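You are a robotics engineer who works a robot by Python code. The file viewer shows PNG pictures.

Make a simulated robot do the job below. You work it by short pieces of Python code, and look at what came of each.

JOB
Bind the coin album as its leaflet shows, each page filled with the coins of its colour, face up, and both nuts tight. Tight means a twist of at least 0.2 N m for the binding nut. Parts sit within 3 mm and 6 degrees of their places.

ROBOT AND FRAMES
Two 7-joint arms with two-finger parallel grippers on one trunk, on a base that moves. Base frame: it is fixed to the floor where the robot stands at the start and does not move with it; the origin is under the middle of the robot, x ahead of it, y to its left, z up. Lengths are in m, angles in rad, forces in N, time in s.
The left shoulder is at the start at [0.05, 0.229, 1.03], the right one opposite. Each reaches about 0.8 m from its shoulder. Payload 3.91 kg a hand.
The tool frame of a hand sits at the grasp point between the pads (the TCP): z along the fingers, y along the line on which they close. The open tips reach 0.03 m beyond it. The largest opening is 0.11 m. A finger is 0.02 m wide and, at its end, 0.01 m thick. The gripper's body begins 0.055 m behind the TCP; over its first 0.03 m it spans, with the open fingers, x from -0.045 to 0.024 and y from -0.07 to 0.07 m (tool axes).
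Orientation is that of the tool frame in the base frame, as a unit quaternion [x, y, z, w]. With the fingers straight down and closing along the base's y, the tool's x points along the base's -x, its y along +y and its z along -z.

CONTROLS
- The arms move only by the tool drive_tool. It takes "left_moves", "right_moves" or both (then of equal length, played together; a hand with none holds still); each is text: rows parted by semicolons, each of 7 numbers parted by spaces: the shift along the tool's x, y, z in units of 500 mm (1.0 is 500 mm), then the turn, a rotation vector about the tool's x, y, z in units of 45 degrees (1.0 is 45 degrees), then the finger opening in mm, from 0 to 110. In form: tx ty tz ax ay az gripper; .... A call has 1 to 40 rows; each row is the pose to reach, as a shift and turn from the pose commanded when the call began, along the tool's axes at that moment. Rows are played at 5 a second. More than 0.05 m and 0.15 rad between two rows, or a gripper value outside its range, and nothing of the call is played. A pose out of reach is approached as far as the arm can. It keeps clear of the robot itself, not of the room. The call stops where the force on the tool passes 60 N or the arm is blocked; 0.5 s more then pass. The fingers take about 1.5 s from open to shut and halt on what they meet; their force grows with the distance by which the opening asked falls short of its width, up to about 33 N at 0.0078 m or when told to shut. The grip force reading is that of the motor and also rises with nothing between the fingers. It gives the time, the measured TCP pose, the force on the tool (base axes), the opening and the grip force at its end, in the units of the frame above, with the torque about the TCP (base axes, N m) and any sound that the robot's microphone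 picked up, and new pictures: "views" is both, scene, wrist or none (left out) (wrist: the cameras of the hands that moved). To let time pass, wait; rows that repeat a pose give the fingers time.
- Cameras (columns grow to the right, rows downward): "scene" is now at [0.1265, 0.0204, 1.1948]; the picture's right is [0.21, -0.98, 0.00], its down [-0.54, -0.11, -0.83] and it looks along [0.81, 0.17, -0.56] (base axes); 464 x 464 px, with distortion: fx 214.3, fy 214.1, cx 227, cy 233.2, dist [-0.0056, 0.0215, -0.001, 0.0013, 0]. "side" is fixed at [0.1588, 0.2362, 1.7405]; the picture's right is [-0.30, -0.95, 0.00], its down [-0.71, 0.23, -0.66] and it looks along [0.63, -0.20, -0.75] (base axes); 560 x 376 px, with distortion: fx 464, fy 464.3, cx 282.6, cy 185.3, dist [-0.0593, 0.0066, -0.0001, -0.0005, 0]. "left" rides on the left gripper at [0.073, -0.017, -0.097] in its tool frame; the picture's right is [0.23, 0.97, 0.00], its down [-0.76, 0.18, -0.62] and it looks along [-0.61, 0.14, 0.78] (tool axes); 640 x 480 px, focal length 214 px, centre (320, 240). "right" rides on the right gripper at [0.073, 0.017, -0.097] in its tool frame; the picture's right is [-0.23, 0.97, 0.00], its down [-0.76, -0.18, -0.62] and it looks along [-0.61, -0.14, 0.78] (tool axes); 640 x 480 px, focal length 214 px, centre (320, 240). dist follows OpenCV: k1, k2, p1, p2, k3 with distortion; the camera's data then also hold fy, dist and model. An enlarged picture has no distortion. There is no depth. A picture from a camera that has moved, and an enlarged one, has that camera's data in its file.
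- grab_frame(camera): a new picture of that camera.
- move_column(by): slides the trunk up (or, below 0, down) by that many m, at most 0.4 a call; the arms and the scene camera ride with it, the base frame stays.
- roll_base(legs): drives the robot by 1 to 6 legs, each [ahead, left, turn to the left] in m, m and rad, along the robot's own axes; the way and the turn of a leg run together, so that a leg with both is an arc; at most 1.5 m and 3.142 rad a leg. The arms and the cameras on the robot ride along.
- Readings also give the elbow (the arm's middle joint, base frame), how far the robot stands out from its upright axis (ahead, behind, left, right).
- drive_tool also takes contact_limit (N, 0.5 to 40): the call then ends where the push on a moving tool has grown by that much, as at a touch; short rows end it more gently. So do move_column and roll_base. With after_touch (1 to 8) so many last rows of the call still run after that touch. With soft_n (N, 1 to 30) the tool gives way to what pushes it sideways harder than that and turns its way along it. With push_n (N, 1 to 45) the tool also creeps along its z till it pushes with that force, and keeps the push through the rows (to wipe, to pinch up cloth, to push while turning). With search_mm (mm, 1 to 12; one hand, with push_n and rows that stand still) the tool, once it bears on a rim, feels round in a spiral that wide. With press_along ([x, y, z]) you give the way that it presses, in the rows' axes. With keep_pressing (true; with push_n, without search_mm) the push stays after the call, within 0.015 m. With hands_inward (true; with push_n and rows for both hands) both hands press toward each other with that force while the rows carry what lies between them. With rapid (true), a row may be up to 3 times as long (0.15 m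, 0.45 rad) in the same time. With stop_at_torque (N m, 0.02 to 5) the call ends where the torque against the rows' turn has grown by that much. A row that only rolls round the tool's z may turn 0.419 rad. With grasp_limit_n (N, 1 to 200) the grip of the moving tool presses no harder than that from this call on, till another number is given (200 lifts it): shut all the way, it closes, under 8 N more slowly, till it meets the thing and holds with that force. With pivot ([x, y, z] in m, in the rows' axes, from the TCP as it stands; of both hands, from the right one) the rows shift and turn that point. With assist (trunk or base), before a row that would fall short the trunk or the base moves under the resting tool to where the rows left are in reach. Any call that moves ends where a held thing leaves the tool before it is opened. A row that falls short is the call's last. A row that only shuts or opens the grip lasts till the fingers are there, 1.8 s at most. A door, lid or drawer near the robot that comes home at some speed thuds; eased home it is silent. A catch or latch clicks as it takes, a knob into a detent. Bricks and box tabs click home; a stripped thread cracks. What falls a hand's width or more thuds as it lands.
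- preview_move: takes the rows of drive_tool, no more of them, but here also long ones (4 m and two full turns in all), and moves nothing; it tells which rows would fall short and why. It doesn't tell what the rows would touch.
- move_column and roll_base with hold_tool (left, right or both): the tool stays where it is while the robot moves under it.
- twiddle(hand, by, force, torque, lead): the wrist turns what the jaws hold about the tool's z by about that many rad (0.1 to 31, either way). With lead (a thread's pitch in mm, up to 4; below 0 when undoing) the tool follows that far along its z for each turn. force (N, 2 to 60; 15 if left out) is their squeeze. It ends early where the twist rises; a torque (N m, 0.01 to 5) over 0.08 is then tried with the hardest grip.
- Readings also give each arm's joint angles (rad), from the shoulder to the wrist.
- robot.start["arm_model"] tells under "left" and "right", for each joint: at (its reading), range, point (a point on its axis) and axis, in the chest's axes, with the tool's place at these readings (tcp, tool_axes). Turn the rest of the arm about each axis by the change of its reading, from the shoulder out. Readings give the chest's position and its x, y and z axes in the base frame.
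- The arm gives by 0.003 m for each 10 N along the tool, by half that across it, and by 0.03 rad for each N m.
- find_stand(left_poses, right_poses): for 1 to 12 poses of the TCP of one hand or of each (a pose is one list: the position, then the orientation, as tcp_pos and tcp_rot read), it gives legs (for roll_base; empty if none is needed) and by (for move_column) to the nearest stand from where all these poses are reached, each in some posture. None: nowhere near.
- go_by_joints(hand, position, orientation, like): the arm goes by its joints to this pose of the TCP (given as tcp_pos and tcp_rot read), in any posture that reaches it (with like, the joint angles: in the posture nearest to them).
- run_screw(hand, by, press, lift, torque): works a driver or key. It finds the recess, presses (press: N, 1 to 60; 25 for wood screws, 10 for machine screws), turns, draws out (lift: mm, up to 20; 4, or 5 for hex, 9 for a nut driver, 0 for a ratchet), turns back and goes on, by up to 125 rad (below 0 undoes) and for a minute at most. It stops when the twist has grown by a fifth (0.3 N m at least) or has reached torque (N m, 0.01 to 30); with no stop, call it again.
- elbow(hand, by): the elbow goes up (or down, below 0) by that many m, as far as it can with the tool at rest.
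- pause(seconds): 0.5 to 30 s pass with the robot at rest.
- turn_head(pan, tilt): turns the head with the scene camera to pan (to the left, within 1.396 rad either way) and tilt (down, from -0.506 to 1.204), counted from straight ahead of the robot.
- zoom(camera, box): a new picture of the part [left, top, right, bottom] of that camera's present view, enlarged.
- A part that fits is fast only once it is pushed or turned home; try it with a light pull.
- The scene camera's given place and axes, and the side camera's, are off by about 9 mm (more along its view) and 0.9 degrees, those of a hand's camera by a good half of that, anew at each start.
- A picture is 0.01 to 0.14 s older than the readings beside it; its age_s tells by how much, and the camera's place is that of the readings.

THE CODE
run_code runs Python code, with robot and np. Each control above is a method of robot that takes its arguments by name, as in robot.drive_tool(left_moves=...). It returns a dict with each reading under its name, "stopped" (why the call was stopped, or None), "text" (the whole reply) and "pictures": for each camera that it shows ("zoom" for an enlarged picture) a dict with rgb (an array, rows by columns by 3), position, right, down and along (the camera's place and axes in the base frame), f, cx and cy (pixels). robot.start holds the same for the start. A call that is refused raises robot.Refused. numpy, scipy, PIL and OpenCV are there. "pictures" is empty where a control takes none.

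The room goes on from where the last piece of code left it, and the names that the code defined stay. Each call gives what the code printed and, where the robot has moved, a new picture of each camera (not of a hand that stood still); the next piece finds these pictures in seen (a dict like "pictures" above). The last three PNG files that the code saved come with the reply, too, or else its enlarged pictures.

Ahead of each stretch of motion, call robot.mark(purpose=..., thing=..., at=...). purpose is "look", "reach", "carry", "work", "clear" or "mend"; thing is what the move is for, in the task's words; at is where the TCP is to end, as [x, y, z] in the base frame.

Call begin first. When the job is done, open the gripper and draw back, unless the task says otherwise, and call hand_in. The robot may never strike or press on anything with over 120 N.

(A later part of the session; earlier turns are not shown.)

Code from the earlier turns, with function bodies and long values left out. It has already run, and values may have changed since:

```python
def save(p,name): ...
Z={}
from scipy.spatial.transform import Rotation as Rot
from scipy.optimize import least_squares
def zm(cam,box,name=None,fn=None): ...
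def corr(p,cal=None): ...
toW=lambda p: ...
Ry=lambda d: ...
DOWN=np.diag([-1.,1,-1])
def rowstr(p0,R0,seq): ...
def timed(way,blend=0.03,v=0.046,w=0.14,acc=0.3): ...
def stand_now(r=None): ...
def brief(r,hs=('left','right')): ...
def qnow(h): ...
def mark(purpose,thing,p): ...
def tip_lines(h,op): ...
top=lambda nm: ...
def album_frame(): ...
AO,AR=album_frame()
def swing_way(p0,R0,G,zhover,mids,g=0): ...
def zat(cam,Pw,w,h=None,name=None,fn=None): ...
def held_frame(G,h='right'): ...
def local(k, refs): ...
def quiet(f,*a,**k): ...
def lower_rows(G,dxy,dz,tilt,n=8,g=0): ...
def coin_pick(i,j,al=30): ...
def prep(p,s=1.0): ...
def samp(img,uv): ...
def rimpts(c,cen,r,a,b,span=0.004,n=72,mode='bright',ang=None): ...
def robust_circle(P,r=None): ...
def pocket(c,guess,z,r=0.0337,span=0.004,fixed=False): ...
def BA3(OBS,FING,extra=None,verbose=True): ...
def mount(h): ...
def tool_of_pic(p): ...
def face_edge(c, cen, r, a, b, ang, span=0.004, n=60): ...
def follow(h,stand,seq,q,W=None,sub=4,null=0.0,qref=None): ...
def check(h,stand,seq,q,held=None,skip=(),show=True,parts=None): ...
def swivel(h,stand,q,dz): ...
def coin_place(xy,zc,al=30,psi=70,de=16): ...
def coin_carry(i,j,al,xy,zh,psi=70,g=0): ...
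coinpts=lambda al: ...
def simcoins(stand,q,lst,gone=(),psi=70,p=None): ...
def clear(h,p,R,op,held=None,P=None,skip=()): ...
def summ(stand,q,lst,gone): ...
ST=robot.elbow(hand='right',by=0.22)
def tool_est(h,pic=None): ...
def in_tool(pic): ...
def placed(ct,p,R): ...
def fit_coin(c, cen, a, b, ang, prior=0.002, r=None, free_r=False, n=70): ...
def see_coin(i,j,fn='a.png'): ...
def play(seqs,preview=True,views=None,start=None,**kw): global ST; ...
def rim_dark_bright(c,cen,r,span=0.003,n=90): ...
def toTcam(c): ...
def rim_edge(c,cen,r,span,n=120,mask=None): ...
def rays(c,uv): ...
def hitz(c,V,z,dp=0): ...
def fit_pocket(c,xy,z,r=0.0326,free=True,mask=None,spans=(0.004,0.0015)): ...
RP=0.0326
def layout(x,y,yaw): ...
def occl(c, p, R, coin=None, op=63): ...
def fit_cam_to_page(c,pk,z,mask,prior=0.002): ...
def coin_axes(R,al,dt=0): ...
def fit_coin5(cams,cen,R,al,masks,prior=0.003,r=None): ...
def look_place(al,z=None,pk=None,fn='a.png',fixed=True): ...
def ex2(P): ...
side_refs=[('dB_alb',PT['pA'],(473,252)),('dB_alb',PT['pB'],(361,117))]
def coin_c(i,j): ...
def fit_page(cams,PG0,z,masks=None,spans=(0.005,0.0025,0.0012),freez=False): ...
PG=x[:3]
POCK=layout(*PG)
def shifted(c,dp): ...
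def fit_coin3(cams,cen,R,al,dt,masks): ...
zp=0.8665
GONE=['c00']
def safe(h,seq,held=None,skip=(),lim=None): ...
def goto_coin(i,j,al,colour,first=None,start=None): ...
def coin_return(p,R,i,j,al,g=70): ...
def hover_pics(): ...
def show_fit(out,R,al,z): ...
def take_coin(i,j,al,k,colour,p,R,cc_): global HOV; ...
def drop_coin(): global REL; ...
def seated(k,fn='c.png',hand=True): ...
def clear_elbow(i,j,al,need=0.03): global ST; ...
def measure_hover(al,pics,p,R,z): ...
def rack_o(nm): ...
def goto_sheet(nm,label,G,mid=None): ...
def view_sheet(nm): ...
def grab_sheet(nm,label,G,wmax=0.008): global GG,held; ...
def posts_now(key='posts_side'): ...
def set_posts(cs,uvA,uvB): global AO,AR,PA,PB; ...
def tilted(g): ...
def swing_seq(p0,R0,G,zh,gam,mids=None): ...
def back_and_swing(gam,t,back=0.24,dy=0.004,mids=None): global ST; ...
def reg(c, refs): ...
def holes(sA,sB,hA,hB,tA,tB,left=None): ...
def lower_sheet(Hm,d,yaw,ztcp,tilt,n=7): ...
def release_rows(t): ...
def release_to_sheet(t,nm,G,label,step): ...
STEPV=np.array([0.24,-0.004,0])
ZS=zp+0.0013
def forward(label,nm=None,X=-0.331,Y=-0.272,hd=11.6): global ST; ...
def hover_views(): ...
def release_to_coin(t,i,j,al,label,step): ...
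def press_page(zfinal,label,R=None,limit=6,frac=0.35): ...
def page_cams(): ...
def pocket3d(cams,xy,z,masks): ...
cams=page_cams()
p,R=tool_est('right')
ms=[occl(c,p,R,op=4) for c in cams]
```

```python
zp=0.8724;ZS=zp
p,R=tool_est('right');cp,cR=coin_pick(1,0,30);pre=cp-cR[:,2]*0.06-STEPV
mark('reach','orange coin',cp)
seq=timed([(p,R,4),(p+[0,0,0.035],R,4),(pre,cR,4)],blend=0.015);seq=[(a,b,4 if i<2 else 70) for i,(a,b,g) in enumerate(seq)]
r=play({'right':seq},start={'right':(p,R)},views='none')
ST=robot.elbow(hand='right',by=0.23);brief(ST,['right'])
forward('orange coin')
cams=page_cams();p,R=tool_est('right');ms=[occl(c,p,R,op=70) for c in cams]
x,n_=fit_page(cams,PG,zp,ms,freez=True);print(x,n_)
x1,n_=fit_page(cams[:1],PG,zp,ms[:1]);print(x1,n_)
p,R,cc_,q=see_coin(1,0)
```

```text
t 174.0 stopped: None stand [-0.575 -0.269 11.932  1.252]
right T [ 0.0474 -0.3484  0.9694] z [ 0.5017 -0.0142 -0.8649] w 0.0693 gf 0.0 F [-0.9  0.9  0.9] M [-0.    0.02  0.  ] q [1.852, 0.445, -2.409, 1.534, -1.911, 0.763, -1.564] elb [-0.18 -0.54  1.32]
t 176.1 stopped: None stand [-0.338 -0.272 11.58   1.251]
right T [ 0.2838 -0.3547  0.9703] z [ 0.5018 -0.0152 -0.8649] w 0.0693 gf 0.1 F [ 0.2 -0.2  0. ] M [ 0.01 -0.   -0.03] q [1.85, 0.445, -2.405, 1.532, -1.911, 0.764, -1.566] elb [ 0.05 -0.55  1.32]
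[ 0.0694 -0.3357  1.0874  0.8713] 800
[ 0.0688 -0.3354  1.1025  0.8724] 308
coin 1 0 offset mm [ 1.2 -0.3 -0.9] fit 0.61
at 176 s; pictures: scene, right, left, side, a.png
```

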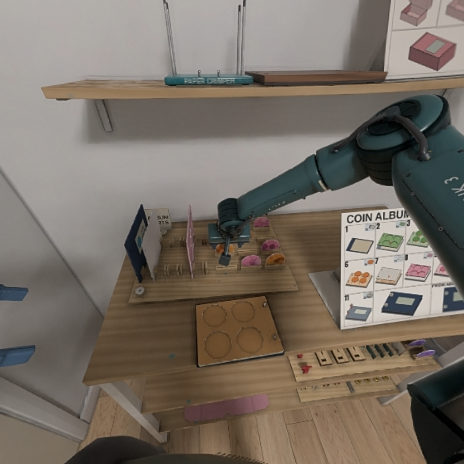

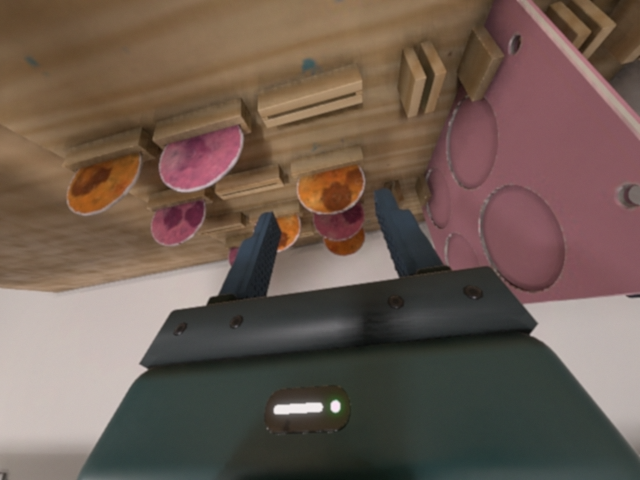

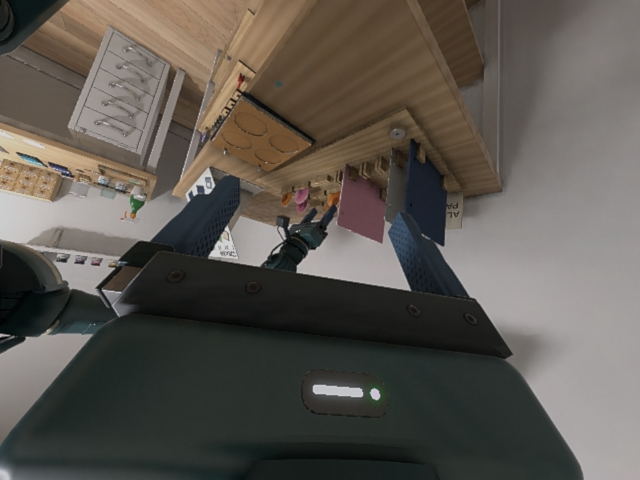

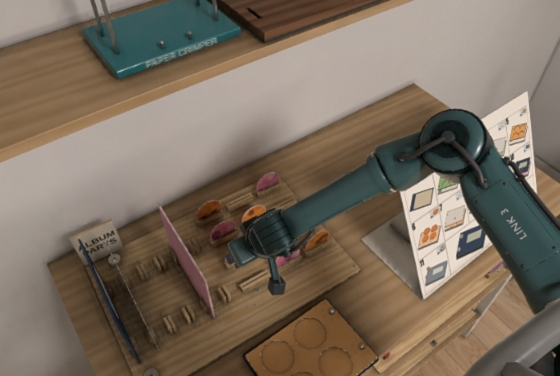

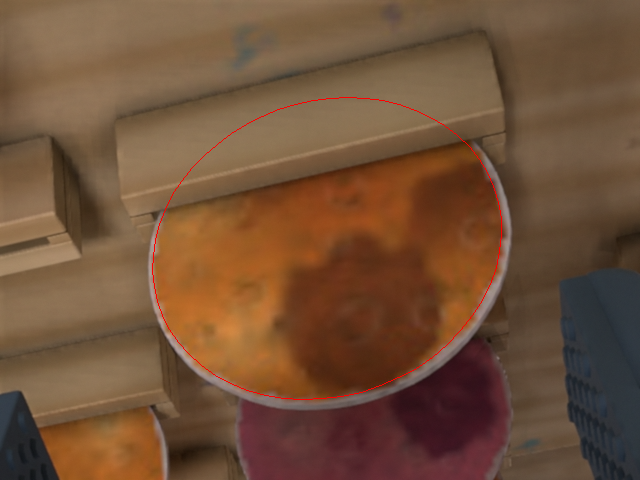

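```python
PG=np.array([0.0690,-0.3355,1.1]);POCK=layout(*PG);zp=0.8720;ZS=zp
p,R,cc_,q=see_coin(1,0)
h=take_coin(1,0,30,0,'orange',p,R,cc_)
print(h is not None)
```

```text
coin 1 0 offset mm [ 1.2 -0.3 -0.9] fit 0.63
grip 0.0624 9.6 [-0.1, 0.1, 0.1] None
19 rows; err 0.0; marg 0.44 j3@0; fing 25 tray@18; body 38 pink@0; cam 82 pink@0; wrist 65 leaflet@18; held 34 c01@2; arm 65 leaflet@18 | elb [-0.06 -0.74  1.21]
t 183.4 stopped: None stand [-0.337 -0.273 11.588  1.252]
right T [ 0.1046 -0.3864  0.914 ] z [ 0.2419  0.6515 -0.719 ] w 0.0624 gf 10.7 F [ 0.3 -1.1 -0.2] M [-0.03  0.    0.02] q [1.288, 1.189, -1.955, 2.005, -1.826, 0.283, -0.202] elb [-0.06 -0.74  1.21]
>> right joints allow a turn about the tool's z of: [3.316, -4.014]
in tool [-2.6 -0.4 23.3] tilt 0.5 q 0.64 | hand [ 0.108  -0.3734  0.8955] 240 [-0.5 -0.4  0.9] | fixed [ 0.1079 -0.3734  0.8969] 0.67 [44, 30, 40]
   [('side', [-0.4, 0.1, 0.4], 227), ('scene', [-0.3, 0.3, 0.7], 314), ('left', [-2.2, 2.1, 1.9], 260)]
pocket [ 0.1077 -0.3738]
True
at 183 s; pictures: scene, right, side, b.png, a.png
```

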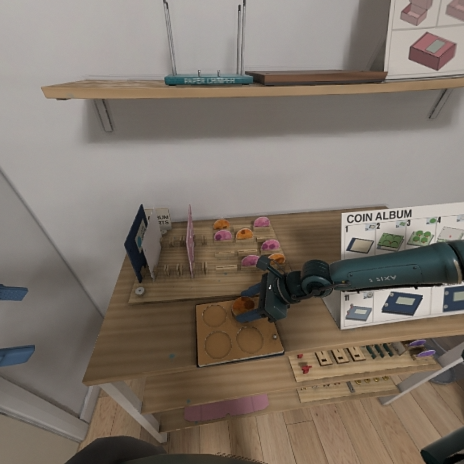

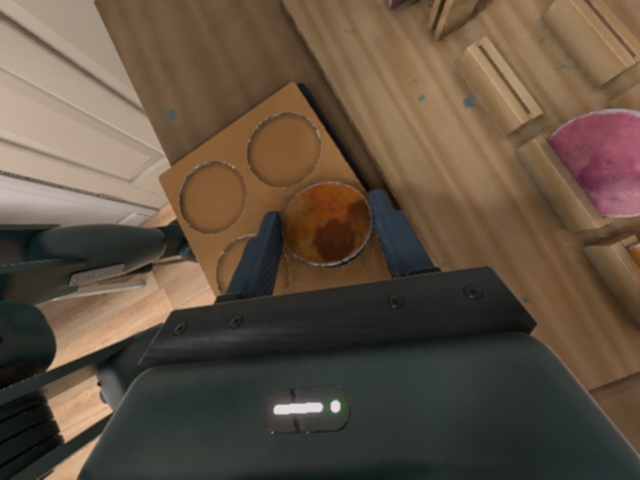

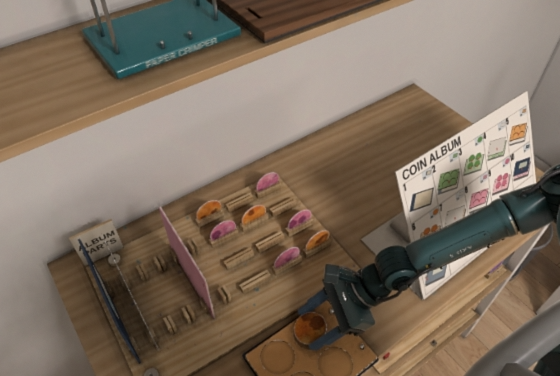

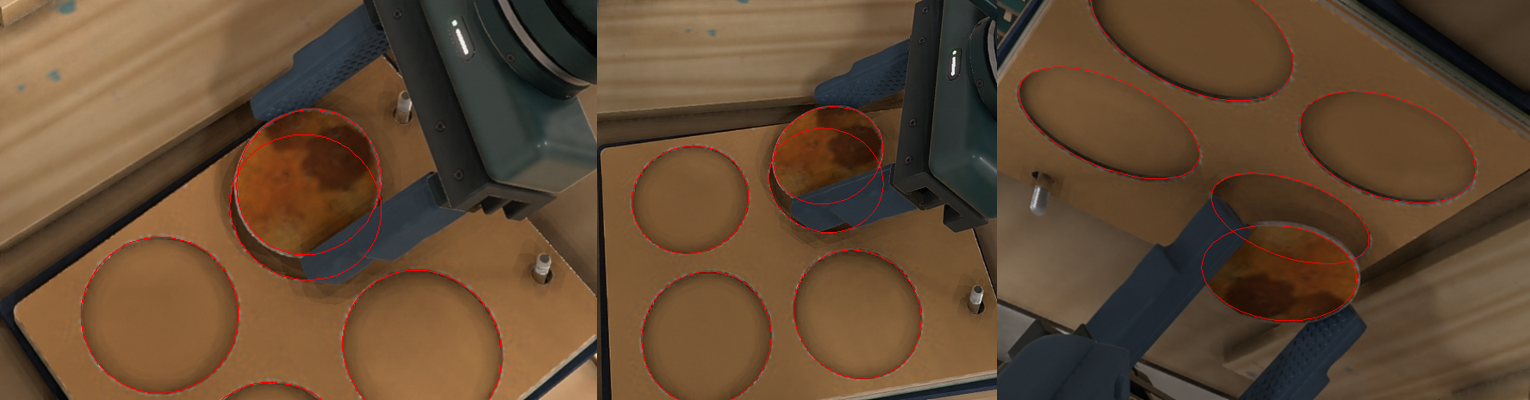

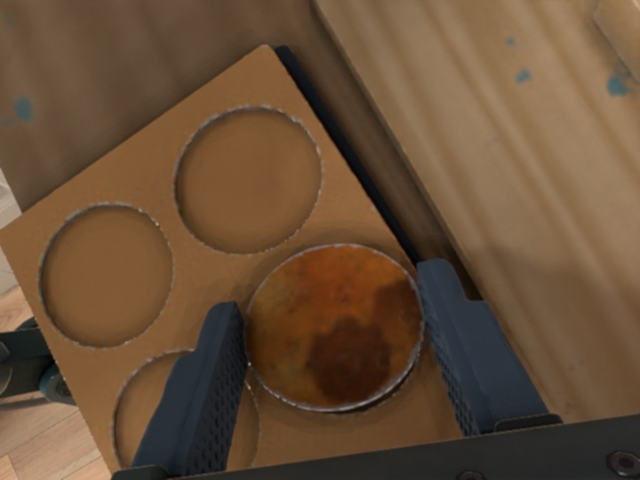

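```python
ok=drop_coin();print(ok)
```

```text
move [  0.3   1.  -11.7]
F [0.3, 0.0, 0.6] None 0.0695
seat 0 offset mm [ 0.1 -0.5 -0.4] q 0.49 [39, 53]
True
at 185 s; pictures: scene, right, side, c.png
```

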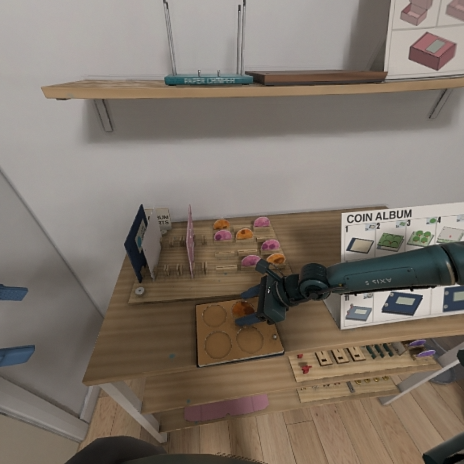

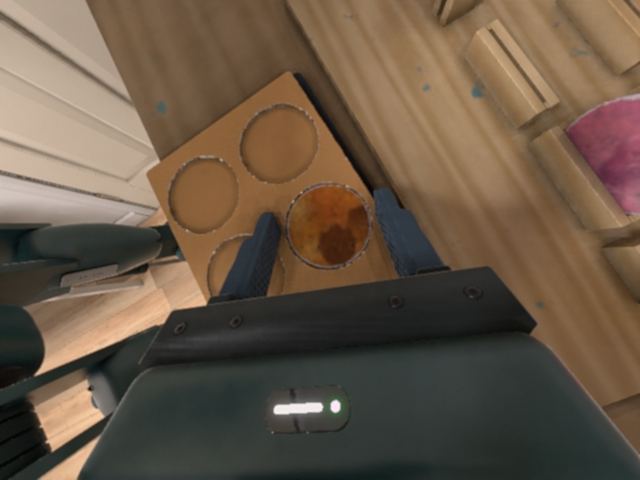

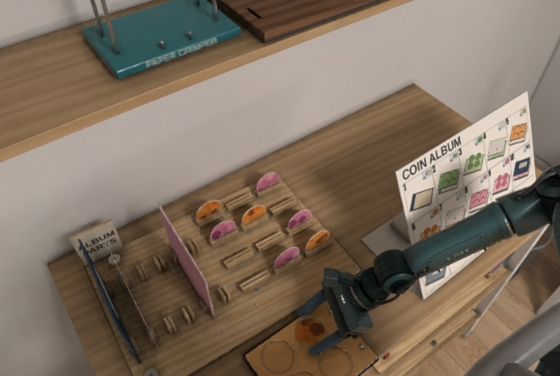

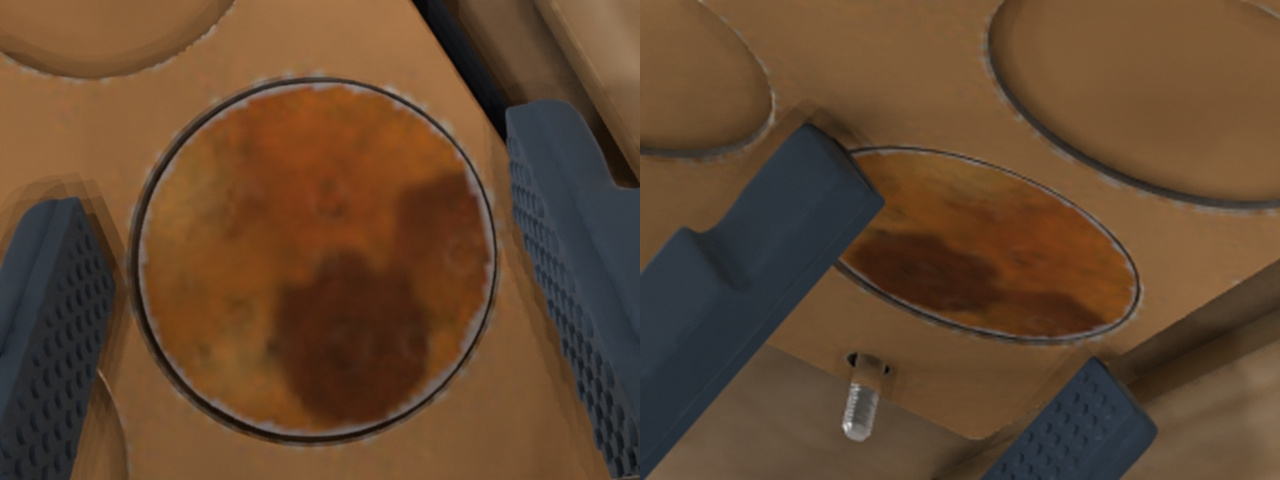

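```python
r=goto_coin(0,2,30,'orange')
if r is not None:
    dz=clear_elbow(0,2,30,need=0.035)
    p,R,cc_,q=see_coin(0,2)
```

```text
18 rows; err 0.0; marg 0.42 j3@17; fing 17 c01@17; body 39 leaflet@15; cam 100 leaflet@17; wrist 52 leaflet@17; arm 62 leaflet@17 | elb [-0.04 -0.72  1.26]
t 189.9 stopped: None stand [-0.338 -0.273 11.58   1.252]
right T [ 0.2205 -0.5073  0.9595] z [ 0.4967 -0.0118 -0.8679] w 0.0695 gf 0.0 F [ 0.3 -0.7  0.6] M [-0.03  0.02  0.01] q [1.684, 1.105, -2.136, 1.89, -2.241, 0.909, -1.796] elb [-0.04 -0.72  1.26]
>> right joints allow a turn about the tool's z of: [5.061, -1.396]
elbow up by 0 clear 0.043
coin 0 2 offset mm [-0.4 -0.9 -1.3] fit 0.66
at 190 s; pictures: scene, right, side, a.png
```

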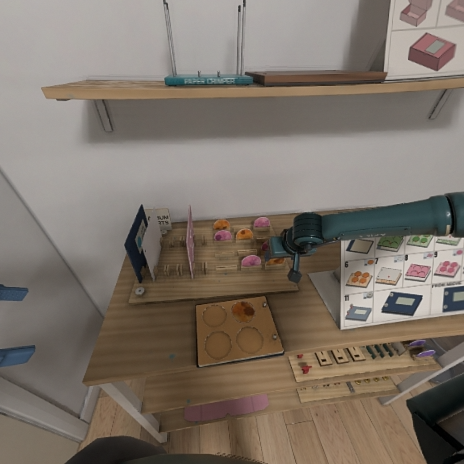

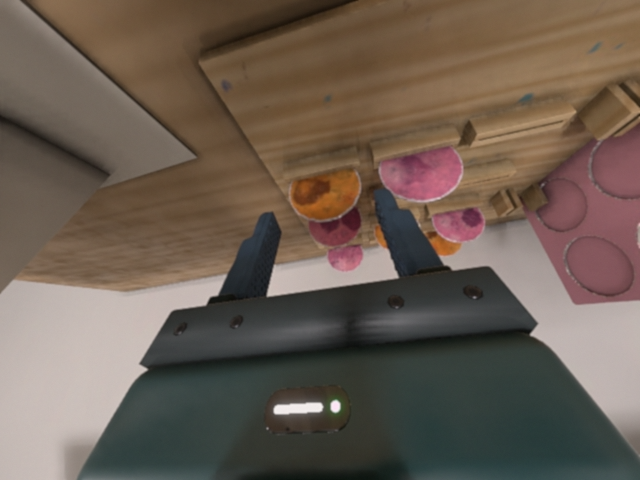

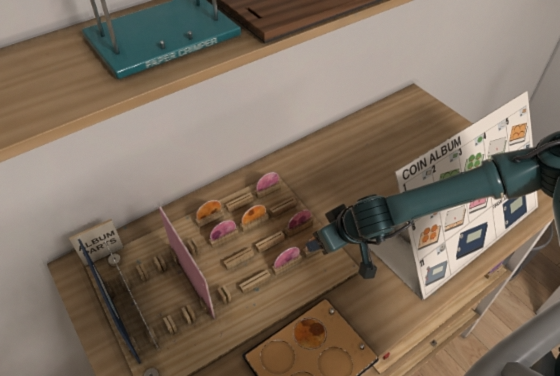

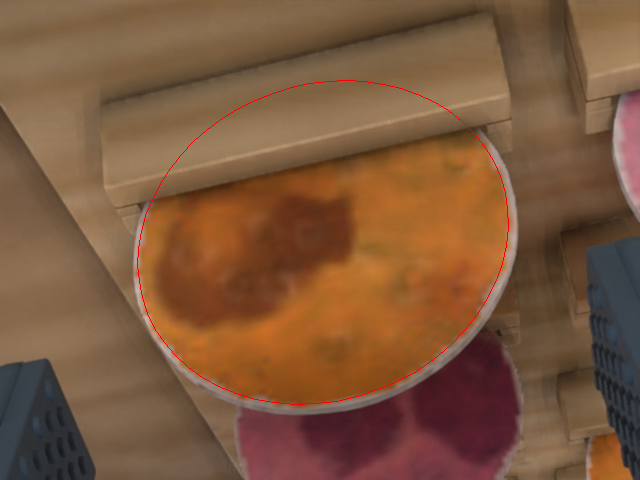

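```python
h=take_coin(0,2,30,1,'orange',p,R,cc_);print(h is not None)
```

```text
grip 0.0626 9.4 [-1.0, 0.2, 0.6] None
19 rows; err 0.0; marg 0.45 j3@0; fing 16 c01@0; body 47 leaflet@0; cam 106 leaflet@0; wrist 54 leaflet@0; held 25 c01@0; arm 63 leaflet@0 | elb [-0.03 -0.7   1.17]
t 196.9 stopped: None stand [-0.338 -0.273 11.588  1.252]
right T [ 0.1011 -0.3091  0.9143] z [ 0.2335  0.6545 -0.7191] w 0.0626 gf 10.4 F [-0.6  0.2 -0.5] M [ 0.03 -0.02  0.04] q [1.121, 0.984, -1.738, 1.993, -2.217, 0.438, 0.229] elb [-0.03 -0.7   1.17]
>> right joints allow a turn about the tool's z of: [3.84, -4.014]
in tool [-3.3 -0.2 22.5] tilt -2.3 q 0.69 | hand [ 0.1061 -0.2957  0.8967] 36 [1.1 1.  1.1] | fixed [ 0.1059 -0.2958  0.8963] 0.74 [38, 24, 42]
   [('side', [-0.8, 0.5, 1.7], 47), ('scene', [-0.3, 0.3, 1.1], 173), ('left', [-2.0, 2.9, 2.9], 176)]
pocket [ 0.1062 -0.2958]
True
at 197 s; pictures: scene, right, side, b.png, a.png
```

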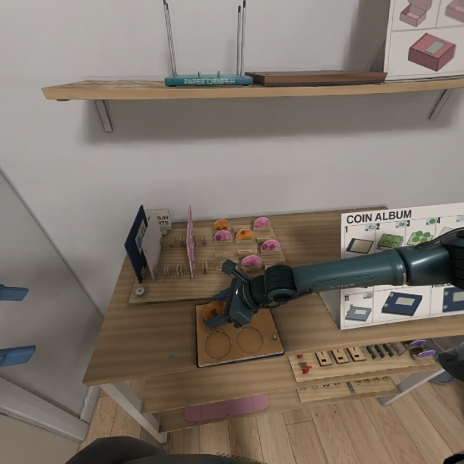

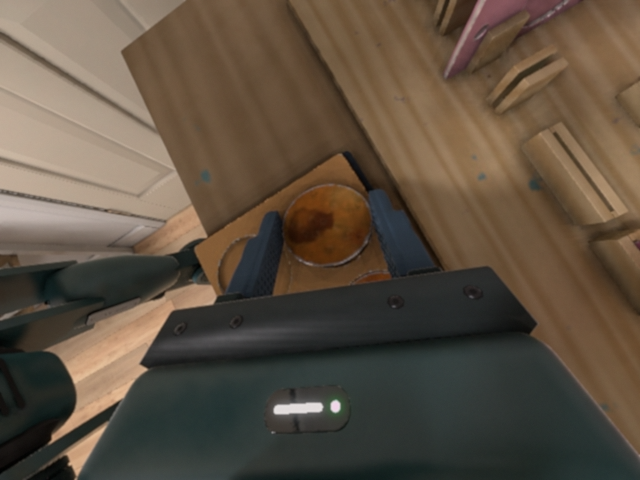

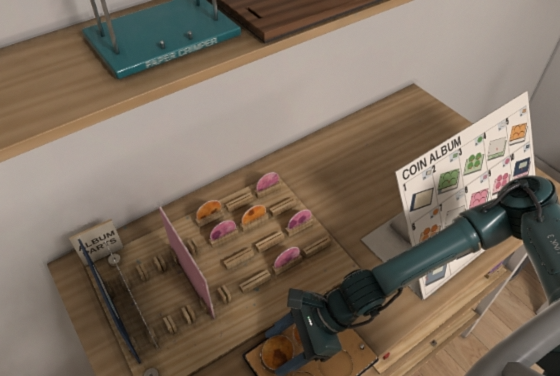

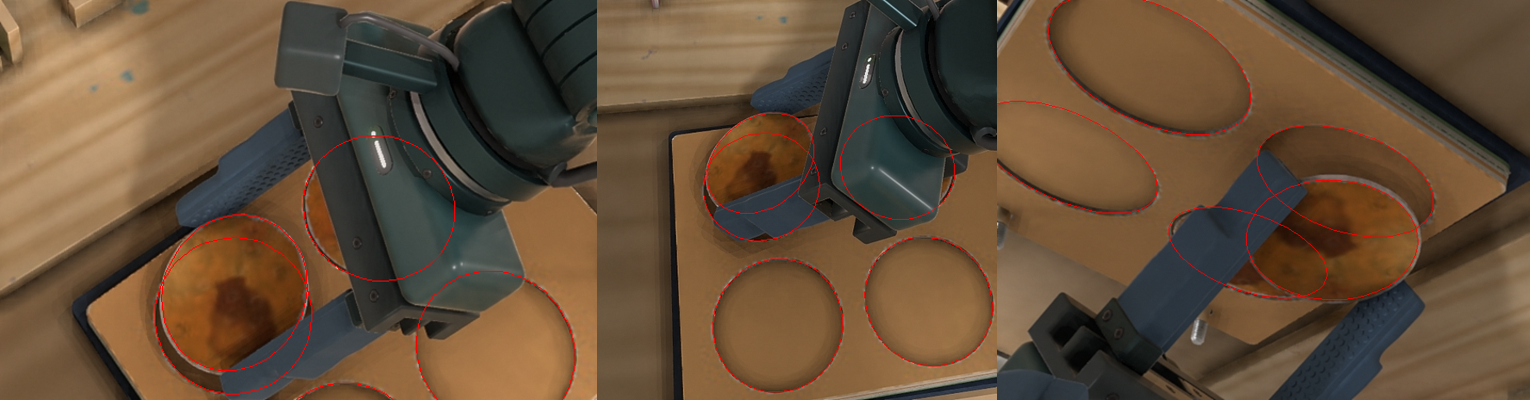

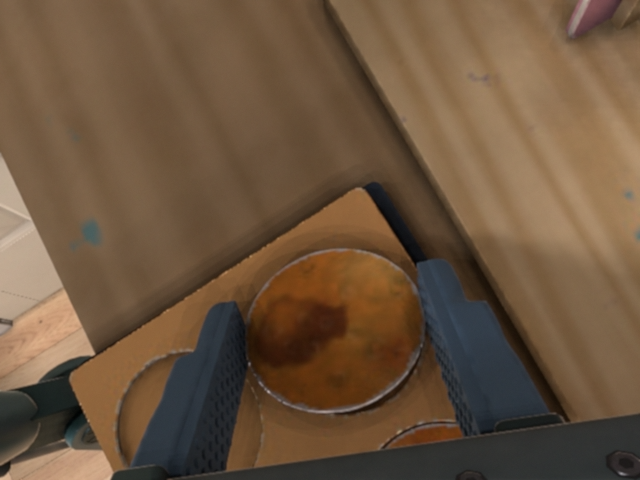

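```python
ok=drop_coin();print(ok)
```

```text
move [  0.8   1.3 -11.9]
F [-0.2, -0.1, 0.1] None 0.0692
seat 1 offset mm [-0.5 -0.7 -0.3] q 0.75 [31, 52]
True
at 198 s; pictures: scene, right, side, c.png
```

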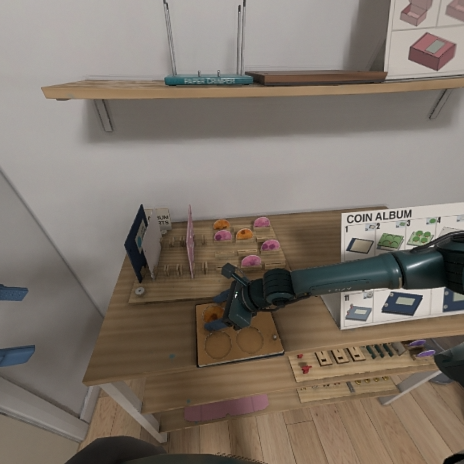

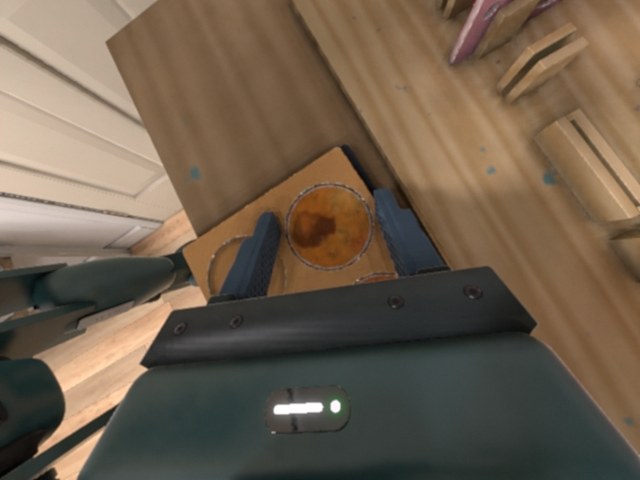

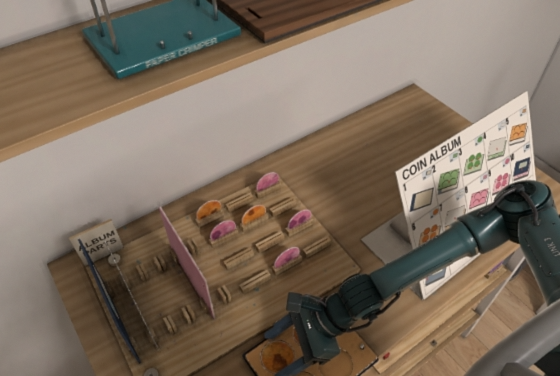

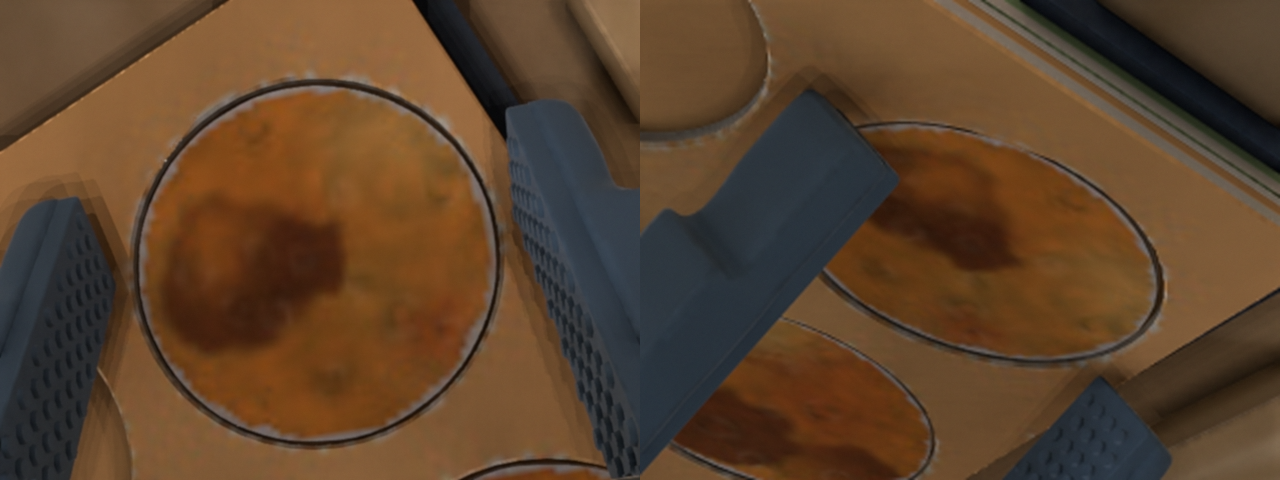

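```python
r=goto_coin(2,1,30,'orange')
if r is not None:
    p,R=tool_est('right');cp,cR=coin_pick(2,1,30);sq=timed([(p,R,70),(cp,cR,70)])
    check('right',stand_now(),sq,qnow('right'),skip=GONE+['c21'])
    p,R,cc_,q=see_coin(2,1)
```

```text
18 rows; err 0.0; marg 0.49 j4@0; fing 17 c20@17; body 69 c12@17; cam 62 c01@17; wrist 106 c01@17; arm 79 leaflet@17 | elb [ 0.05 -0.6   1.25]
t 202.9 stopped: None stand [-0.337 -0.273 11.58   1.254]
right T [ 0.3569 -0.4302  0.9609] z [ 0.5002 -0.0247 -0.8655] w 0.0692 gf 0.1 F [ 0.1  0.2 -0.3] M [-0.02  0.01  0.01] q [1.578, 0.628, -2.04, 1.22, -1.909, 0.826, -2.054] elb [ 0.05 -0.6   1.25]
>> right joints allow a turn about the tool's z of: [5.585, -0.873]
4 rows; err 0.0; marg 0.53 j3@0; fing 2 c20@1; body 23 c12@3; cam 13 c01@3; wrist 69 c01@3; arm 70 leaflet@3 | elb [ 0.06 -0.57  1.21]
coin 2 1 offset mm [ 2.4 -0.2 -1.4] fit 0.57
at 203 s; pictures: scene, right, side, a.png
```

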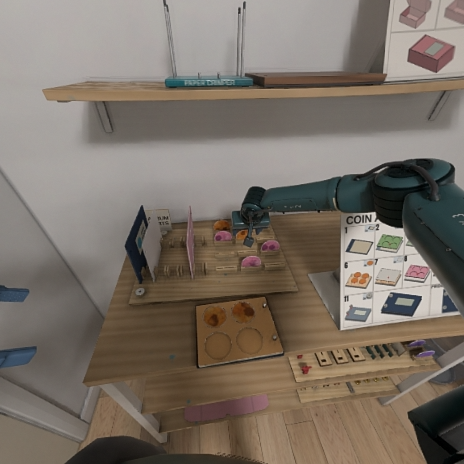

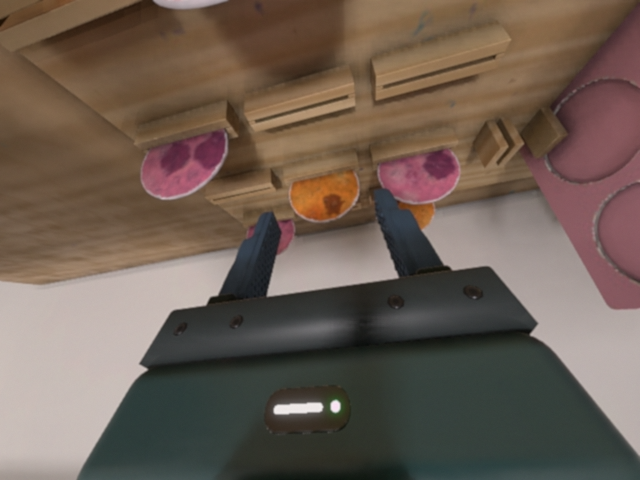

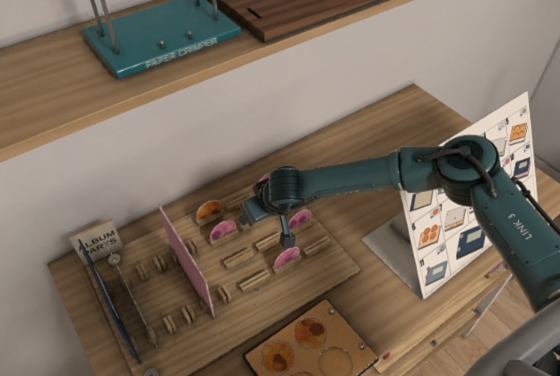

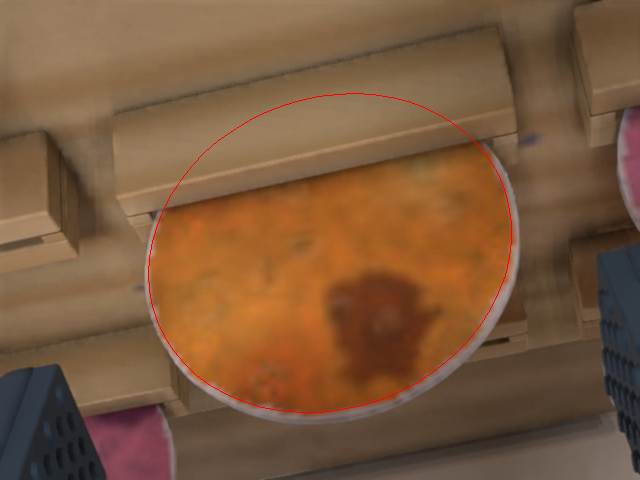

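```python
h=take_coin(2,1,30,2,'orange',p,R,cc_);print(h is not None)
```

```text
grip 0.0627 10.1 [-0.6, 0.1, 0.3] None
19 rows; err 0.0; marg 0.25 j4@15; fing 29 c20@0; body 86 c12@0; cam 77 c01@0; wrist 107 leaflet@11; held 22 c01@3; arm 85 leaflet@0 | elb [-0.1  -0.76  1.2 ]
t 210.2 stopped: None stand [-0.337 -0.273 11.588  1.248]
right T [ 0.0277 -0.3905  0.9132] z [ 0.2372  0.6547 -0.7178] w 0.0627 gf 10.3 F [-0.3  0.  -0.2] M [0.   0.03 0.01] q [1.145, 1.319, -1.922, 2.246, -2.386, 0.314, 0.246] elb [-0.1  -0.76  1.2 ]
>> right joints allow a turn about the tool's z of: [3.142, -3.665]
in tool [-3.7 -0.2 22.7] tilt 1.4 q 0.74 | hand [ 0.0316 -0.377   0.8954] 297 [-0.1  0.8  0.8] | fixed [ 0.0313 -0.3766  0.8958] 0.56 [42, 41, 43]
   [('side', [-0.4, -0.0, -0.3], 252), ('scene', [-0.2, 0.3, 0.3], 322), ('left', [-1.5, 0.4, 0.6], 278)]
pocket [ 0.0318 -0.3752]
True
at 210 s; pictures: scene, right, side, b.png, a.png
```

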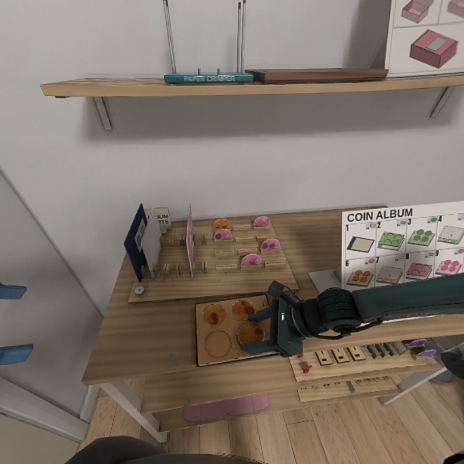

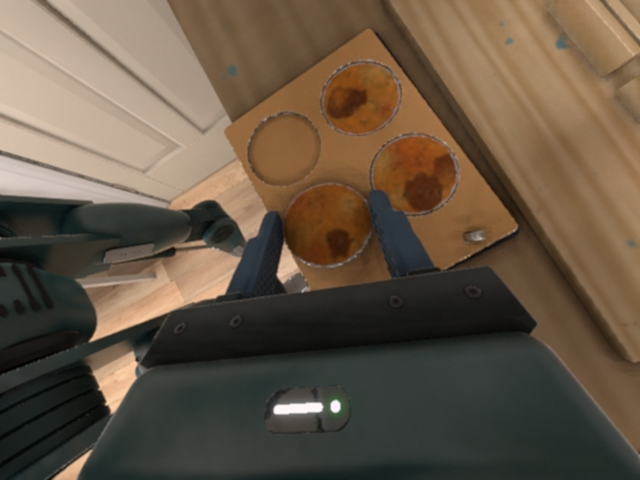

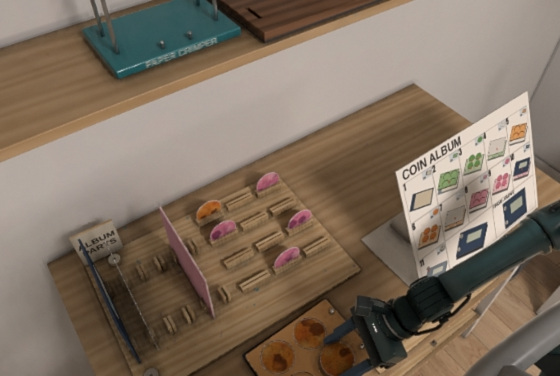

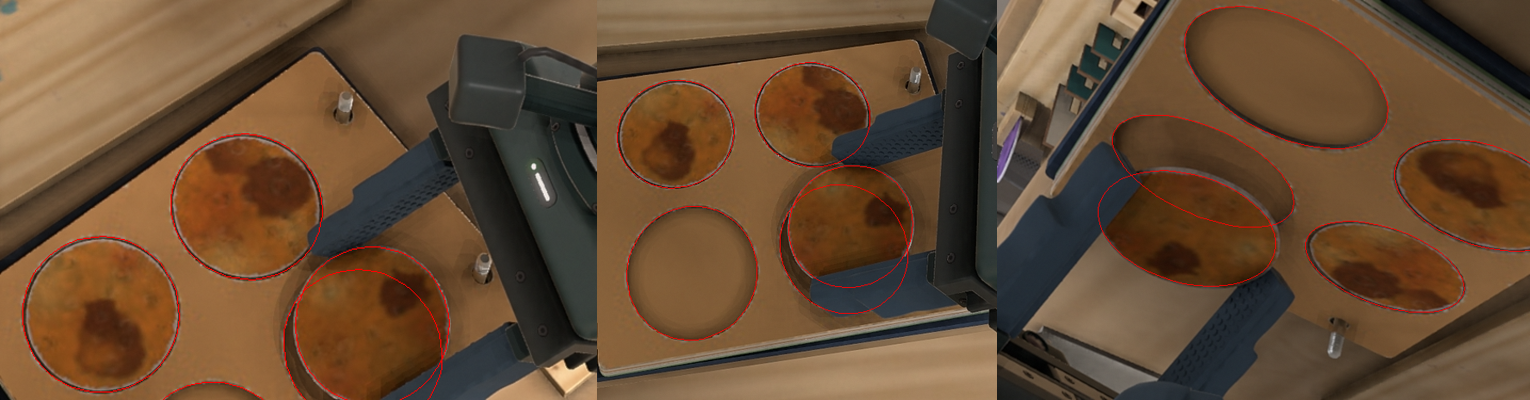

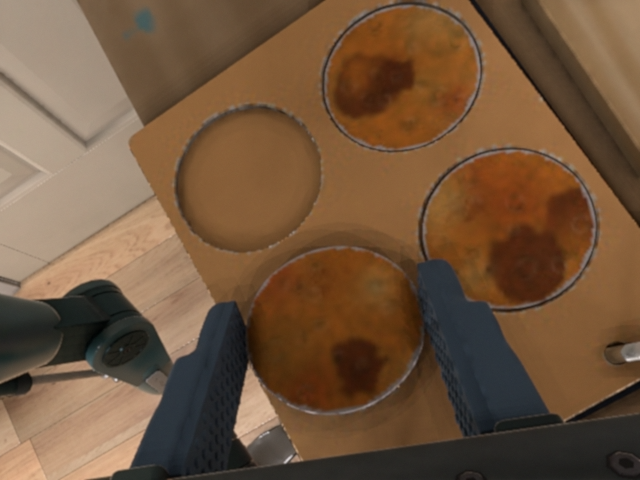

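```python
ok=drop_coin();print(ok)
```

```text
move [  0.8   2.9 -11.5]
F [-0.6, -0.3, -0.7] None 0.0697
seat 2 offset mm [-0.3  0.3 -0.6] q 0.63 [45, 57]
True
at 212 s; pictures: scene, right, side, c.png
```

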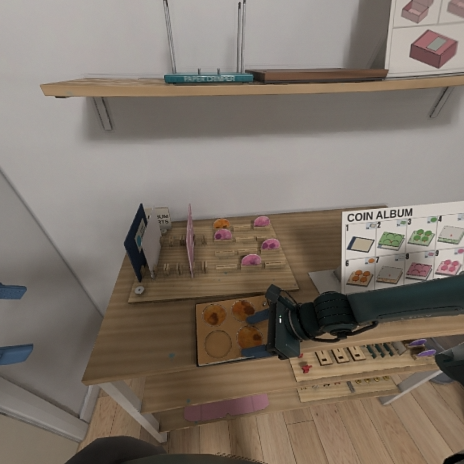

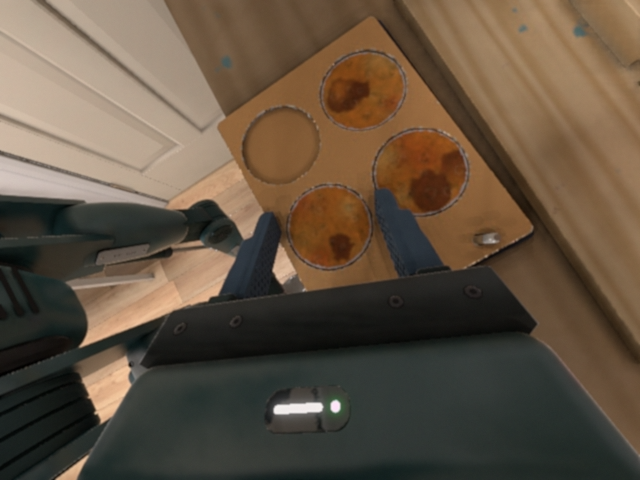

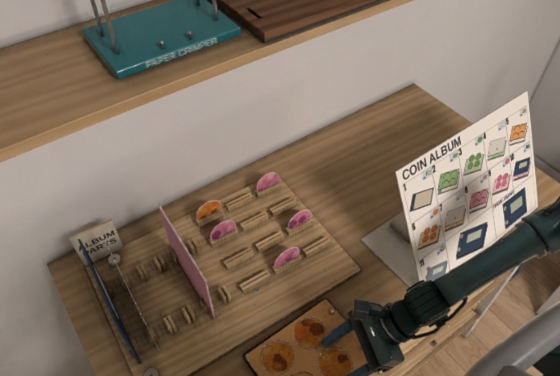

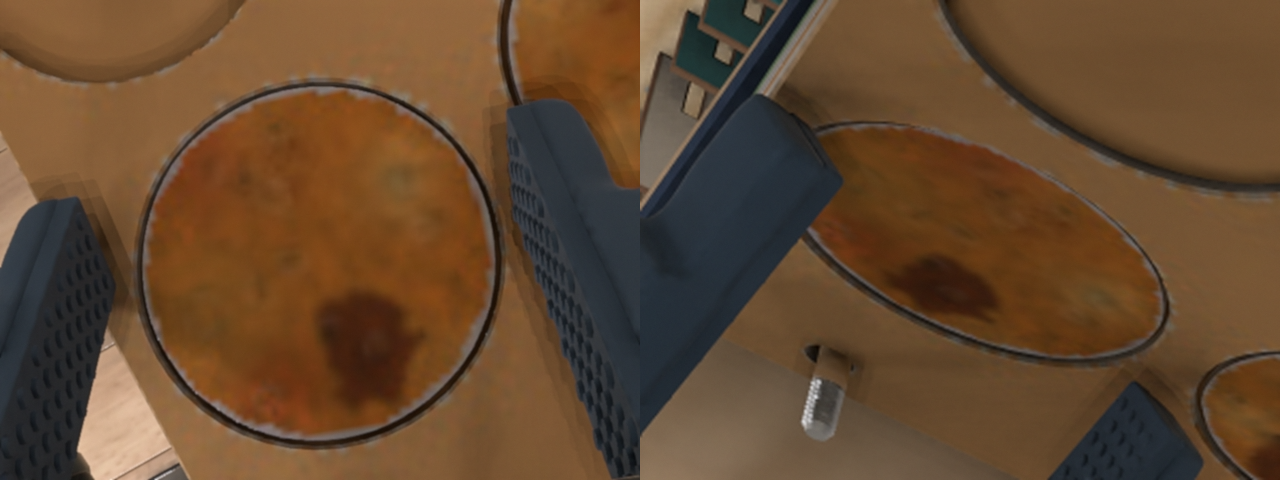

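```python
p,R=tool_est('right')
for al in (30,35,40):
    seq=timed(coin_return(p,R,3,0,al),blend=0.02);cp,cR=coin_pick(3,0,al)
    sq=seq+timed([(seq[-1][0],seq[-1][1],70),(cp,cR,70)])
    print(al);check('right',stand_now(),sq[2:],qnow('right'),skip=GONE+['c30'])
```

```text
30
22 rows; err 27.7; marg 0.16 j4@19; fing 17 tray@21; body 23 c20@21; cam 57 pink@13; wrist 56 pink@21; arm 76 pink@21 | elb [ 0.05 -0.43  1.17]
35
22 rows; err 13.4; marg 0.12 j4@20; fing 17 tray@21; body 17 c20@21; cam 52 pink@13; wrist 54 pink@21; arm 68 pink@21 | elb [ 0.05 -0.43  1.16]
40
22 rows; err 1.5; marg 0.16 j4@21; fing 14 c20@15; body 12 c20@21; cam 49 tray@21; wrist 53 pink@21; arm 60 pink@21 | elb [ 0.05 -0.43  1.16]
at 212 s; pictures: none, as the robot has not moved
```

```python
p,R=tool_est('right')
for al in (40,42,44):
    seq=timed(coin_return(p,R,3,0,al),blend=0.02);cp,cR=coin_pick(3,0,al)
    sq=seq+timed([(seq[-1][0],seq[-1][1],70),(cp+[0.002,0,0],cR,70)])
    print(al);check('right',stand_now(),sq[2:],qnow('right'),skip=GONE+['c30'])
```

```text
40
22 rows; err 3.4; marg 0.10 j4@21; fing 14 c20@15; body 11 c20@21; cam 49 tray@21; wrist 53 pink@21; arm 61 pink@21 | elb [ 0.05 -0.42  1.15]
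42
22 rows; err 0.8; marg 0.22 j4@0; fing 11 c20@15; body 9 c20@21; cam 44 tray@21; wrist 52 c20@21; arm 58 pink@21 | elb [ 0.05 -0.44  1.16]
44
23 rows; err 0.3; marg 0.22 j4@0; fing 10 c20@16; body 7 c20@22; cam 39 tray@22; wrist 50 c20@22; arm 57 pink@22 | elb [ 0.05 -0.45  1.16]
at 212 s; pictures: none, as the robot has not moved
```

```python
p,R=tool_est('right');AL=None
for al in (40,41,42):
    seq=timed(coin_return(p,R,3,0,al),blend=0.02);cp,cR=coin_pick(3,0,al)
    sq=seq+timed([(seq[-1][0],seq[-1][1],70),(cp+[0.003,0,0],cR,70)])
    t=robot.preview_move(right_moves=rowstr(p,R,sq))['text'];print(al,t[:300])
    if AL is None and 'every row is in reach' in t and 'fall short' not in t: AL=al
print(AL)
if AL:
    r=goto_coin(3,0,AL,'orange')
    if r is not None:
        p,R=tool_est('right');cp,cR=coin_pick(3,0,AL);sq=timed([(p,R,70),(cp,cR,70)])
        check('right',stand_now(),sq,qnow('right'),skip=GONE+['c30'])
        p,R,cc_,q=see_coin(3,0)
```

```text
40 right hand would fall short: row 24 (row 24: the arm is stretched; short by 0.006 m and 0.0 rad; the last pose is in reach with the trunk moved by -0.05 m; with assist the robot looks for a place from which the rows are in reach)
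41 right hand would fall short: row 24 (row 24: the arm is stretched; short by 0.004 m and 0.0 rad; the last pose is in reach with the trunk moved by -0.05 m; with assist the robot looks for a place from which the rows are in reach)
42 every row is in reach
42
18 rows; err 0.0; marg 0.22 j4@0; fing 11 c20@15; body 37 pink@15; cam 52 pink@13; wrist 61 pink@17; arm 75 pink@17 | elb [ 0.07 -0.51  1.22]
t 216.1 stopped: None stand [-0.337 -0.273 11.58   1.245]
right T [ 0.4115 -0.3544  0.9483] z [ 0.6691 -0.0252 -0.7427] w 0.0697 gf 0.0 F [-0.6  0.1 -0.5] M [ 0.02 -0.03 -0.02] q [1.522, 0.328, -2.136, 0.899, -2.025, 0.674, -1.864] elb [ 0.07 -0.51  1.22]
>> right joints allow a turn about the tool's z of: [5.411, -1.222]
4 rows; err 0.3; marg 0.31 j4@3; fing 13 c20@0; body 10 c20@3; cam 44 tray@3; wrist 52 pink@3; arm 58 pink@3 | elb [ 0.05 -0.45  1.16]
coin 3 0 offset mm [ 2.2 -0.1  0.9] fit 0.54
at 216 s; pictures: scene, right, side, a.png
```

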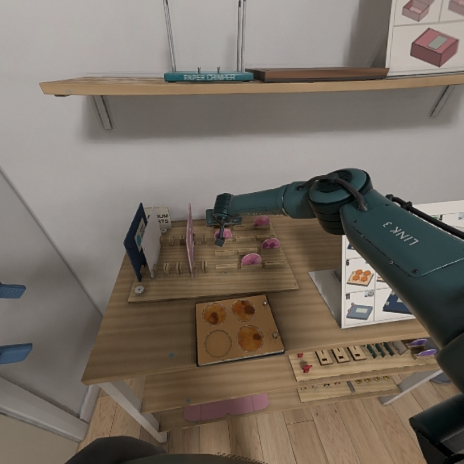

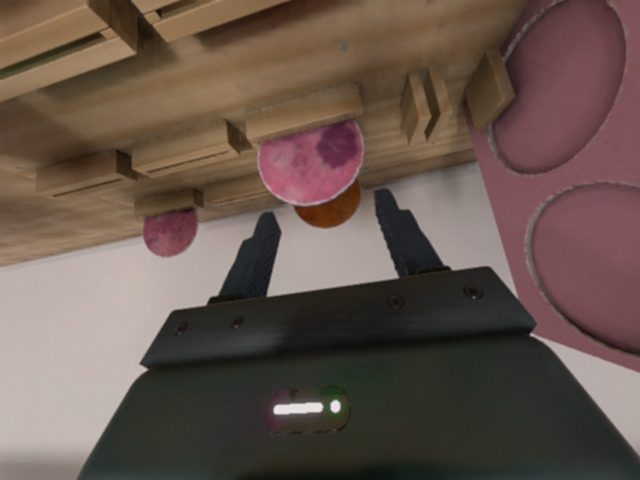

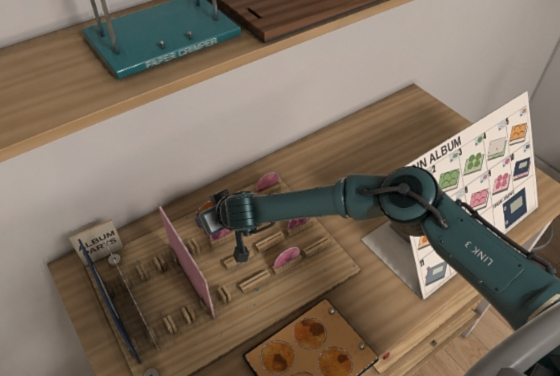

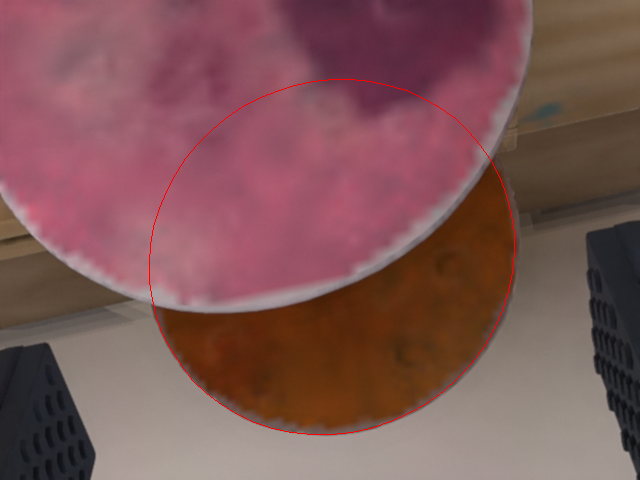

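```python
h=take_coin(3,0,42,3,'orange',p,R,cc_);print(h is not None)
```

```text
grip 0.0625 9.6 [-0.1, 0.3, -0.3] None
19 rows; err 0.0; marg 0.26 j4@15; fing 33 c20@1; body 31 pink@2; cam 32 pink@3; wrist 74 pink@0; held 22 c20@2; arm 92 pink@0 | elb [-0.   -0.68  1.19]
t 223.1 stopped: None stand [-0.337 -0.273 11.588  1.247]
right T [ 0.028  -0.3055  0.9169] z [ 0.1788  0.494  -0.8509] w 0.0625 gf 9.9 F [-1.1 -0.1 -0.5] M [0. 0. 0.] q [1.236, 0.937, -1.868, 2.232, -2.386, 0.768, 0.55] elb [-0.01 -0.68  1.18]
>> right joints allow a turn about the tool's z of: [3.665, -4.363]
in tool [-1.2 -0.1 24.7] tilt -0.7 q 0.76 | hand [ 0.0327 -0.2938  0.8957] 125 [0.3 0.5 0.3] | fixed [ 0.0326 -0.2938  0.8954] 0.69 [1, 46, 72]
   [('side', [-0.1, 0.0, -0.9], 76), ('scene', [0.0, 0.0, 0.0], 0), ('left', [-1.1, -0.2, 0.1], 161)]
pocket [ 0.0303 -0.2972]
True
at 223 s; pictures: scene, right, side, b.png, a.png
```

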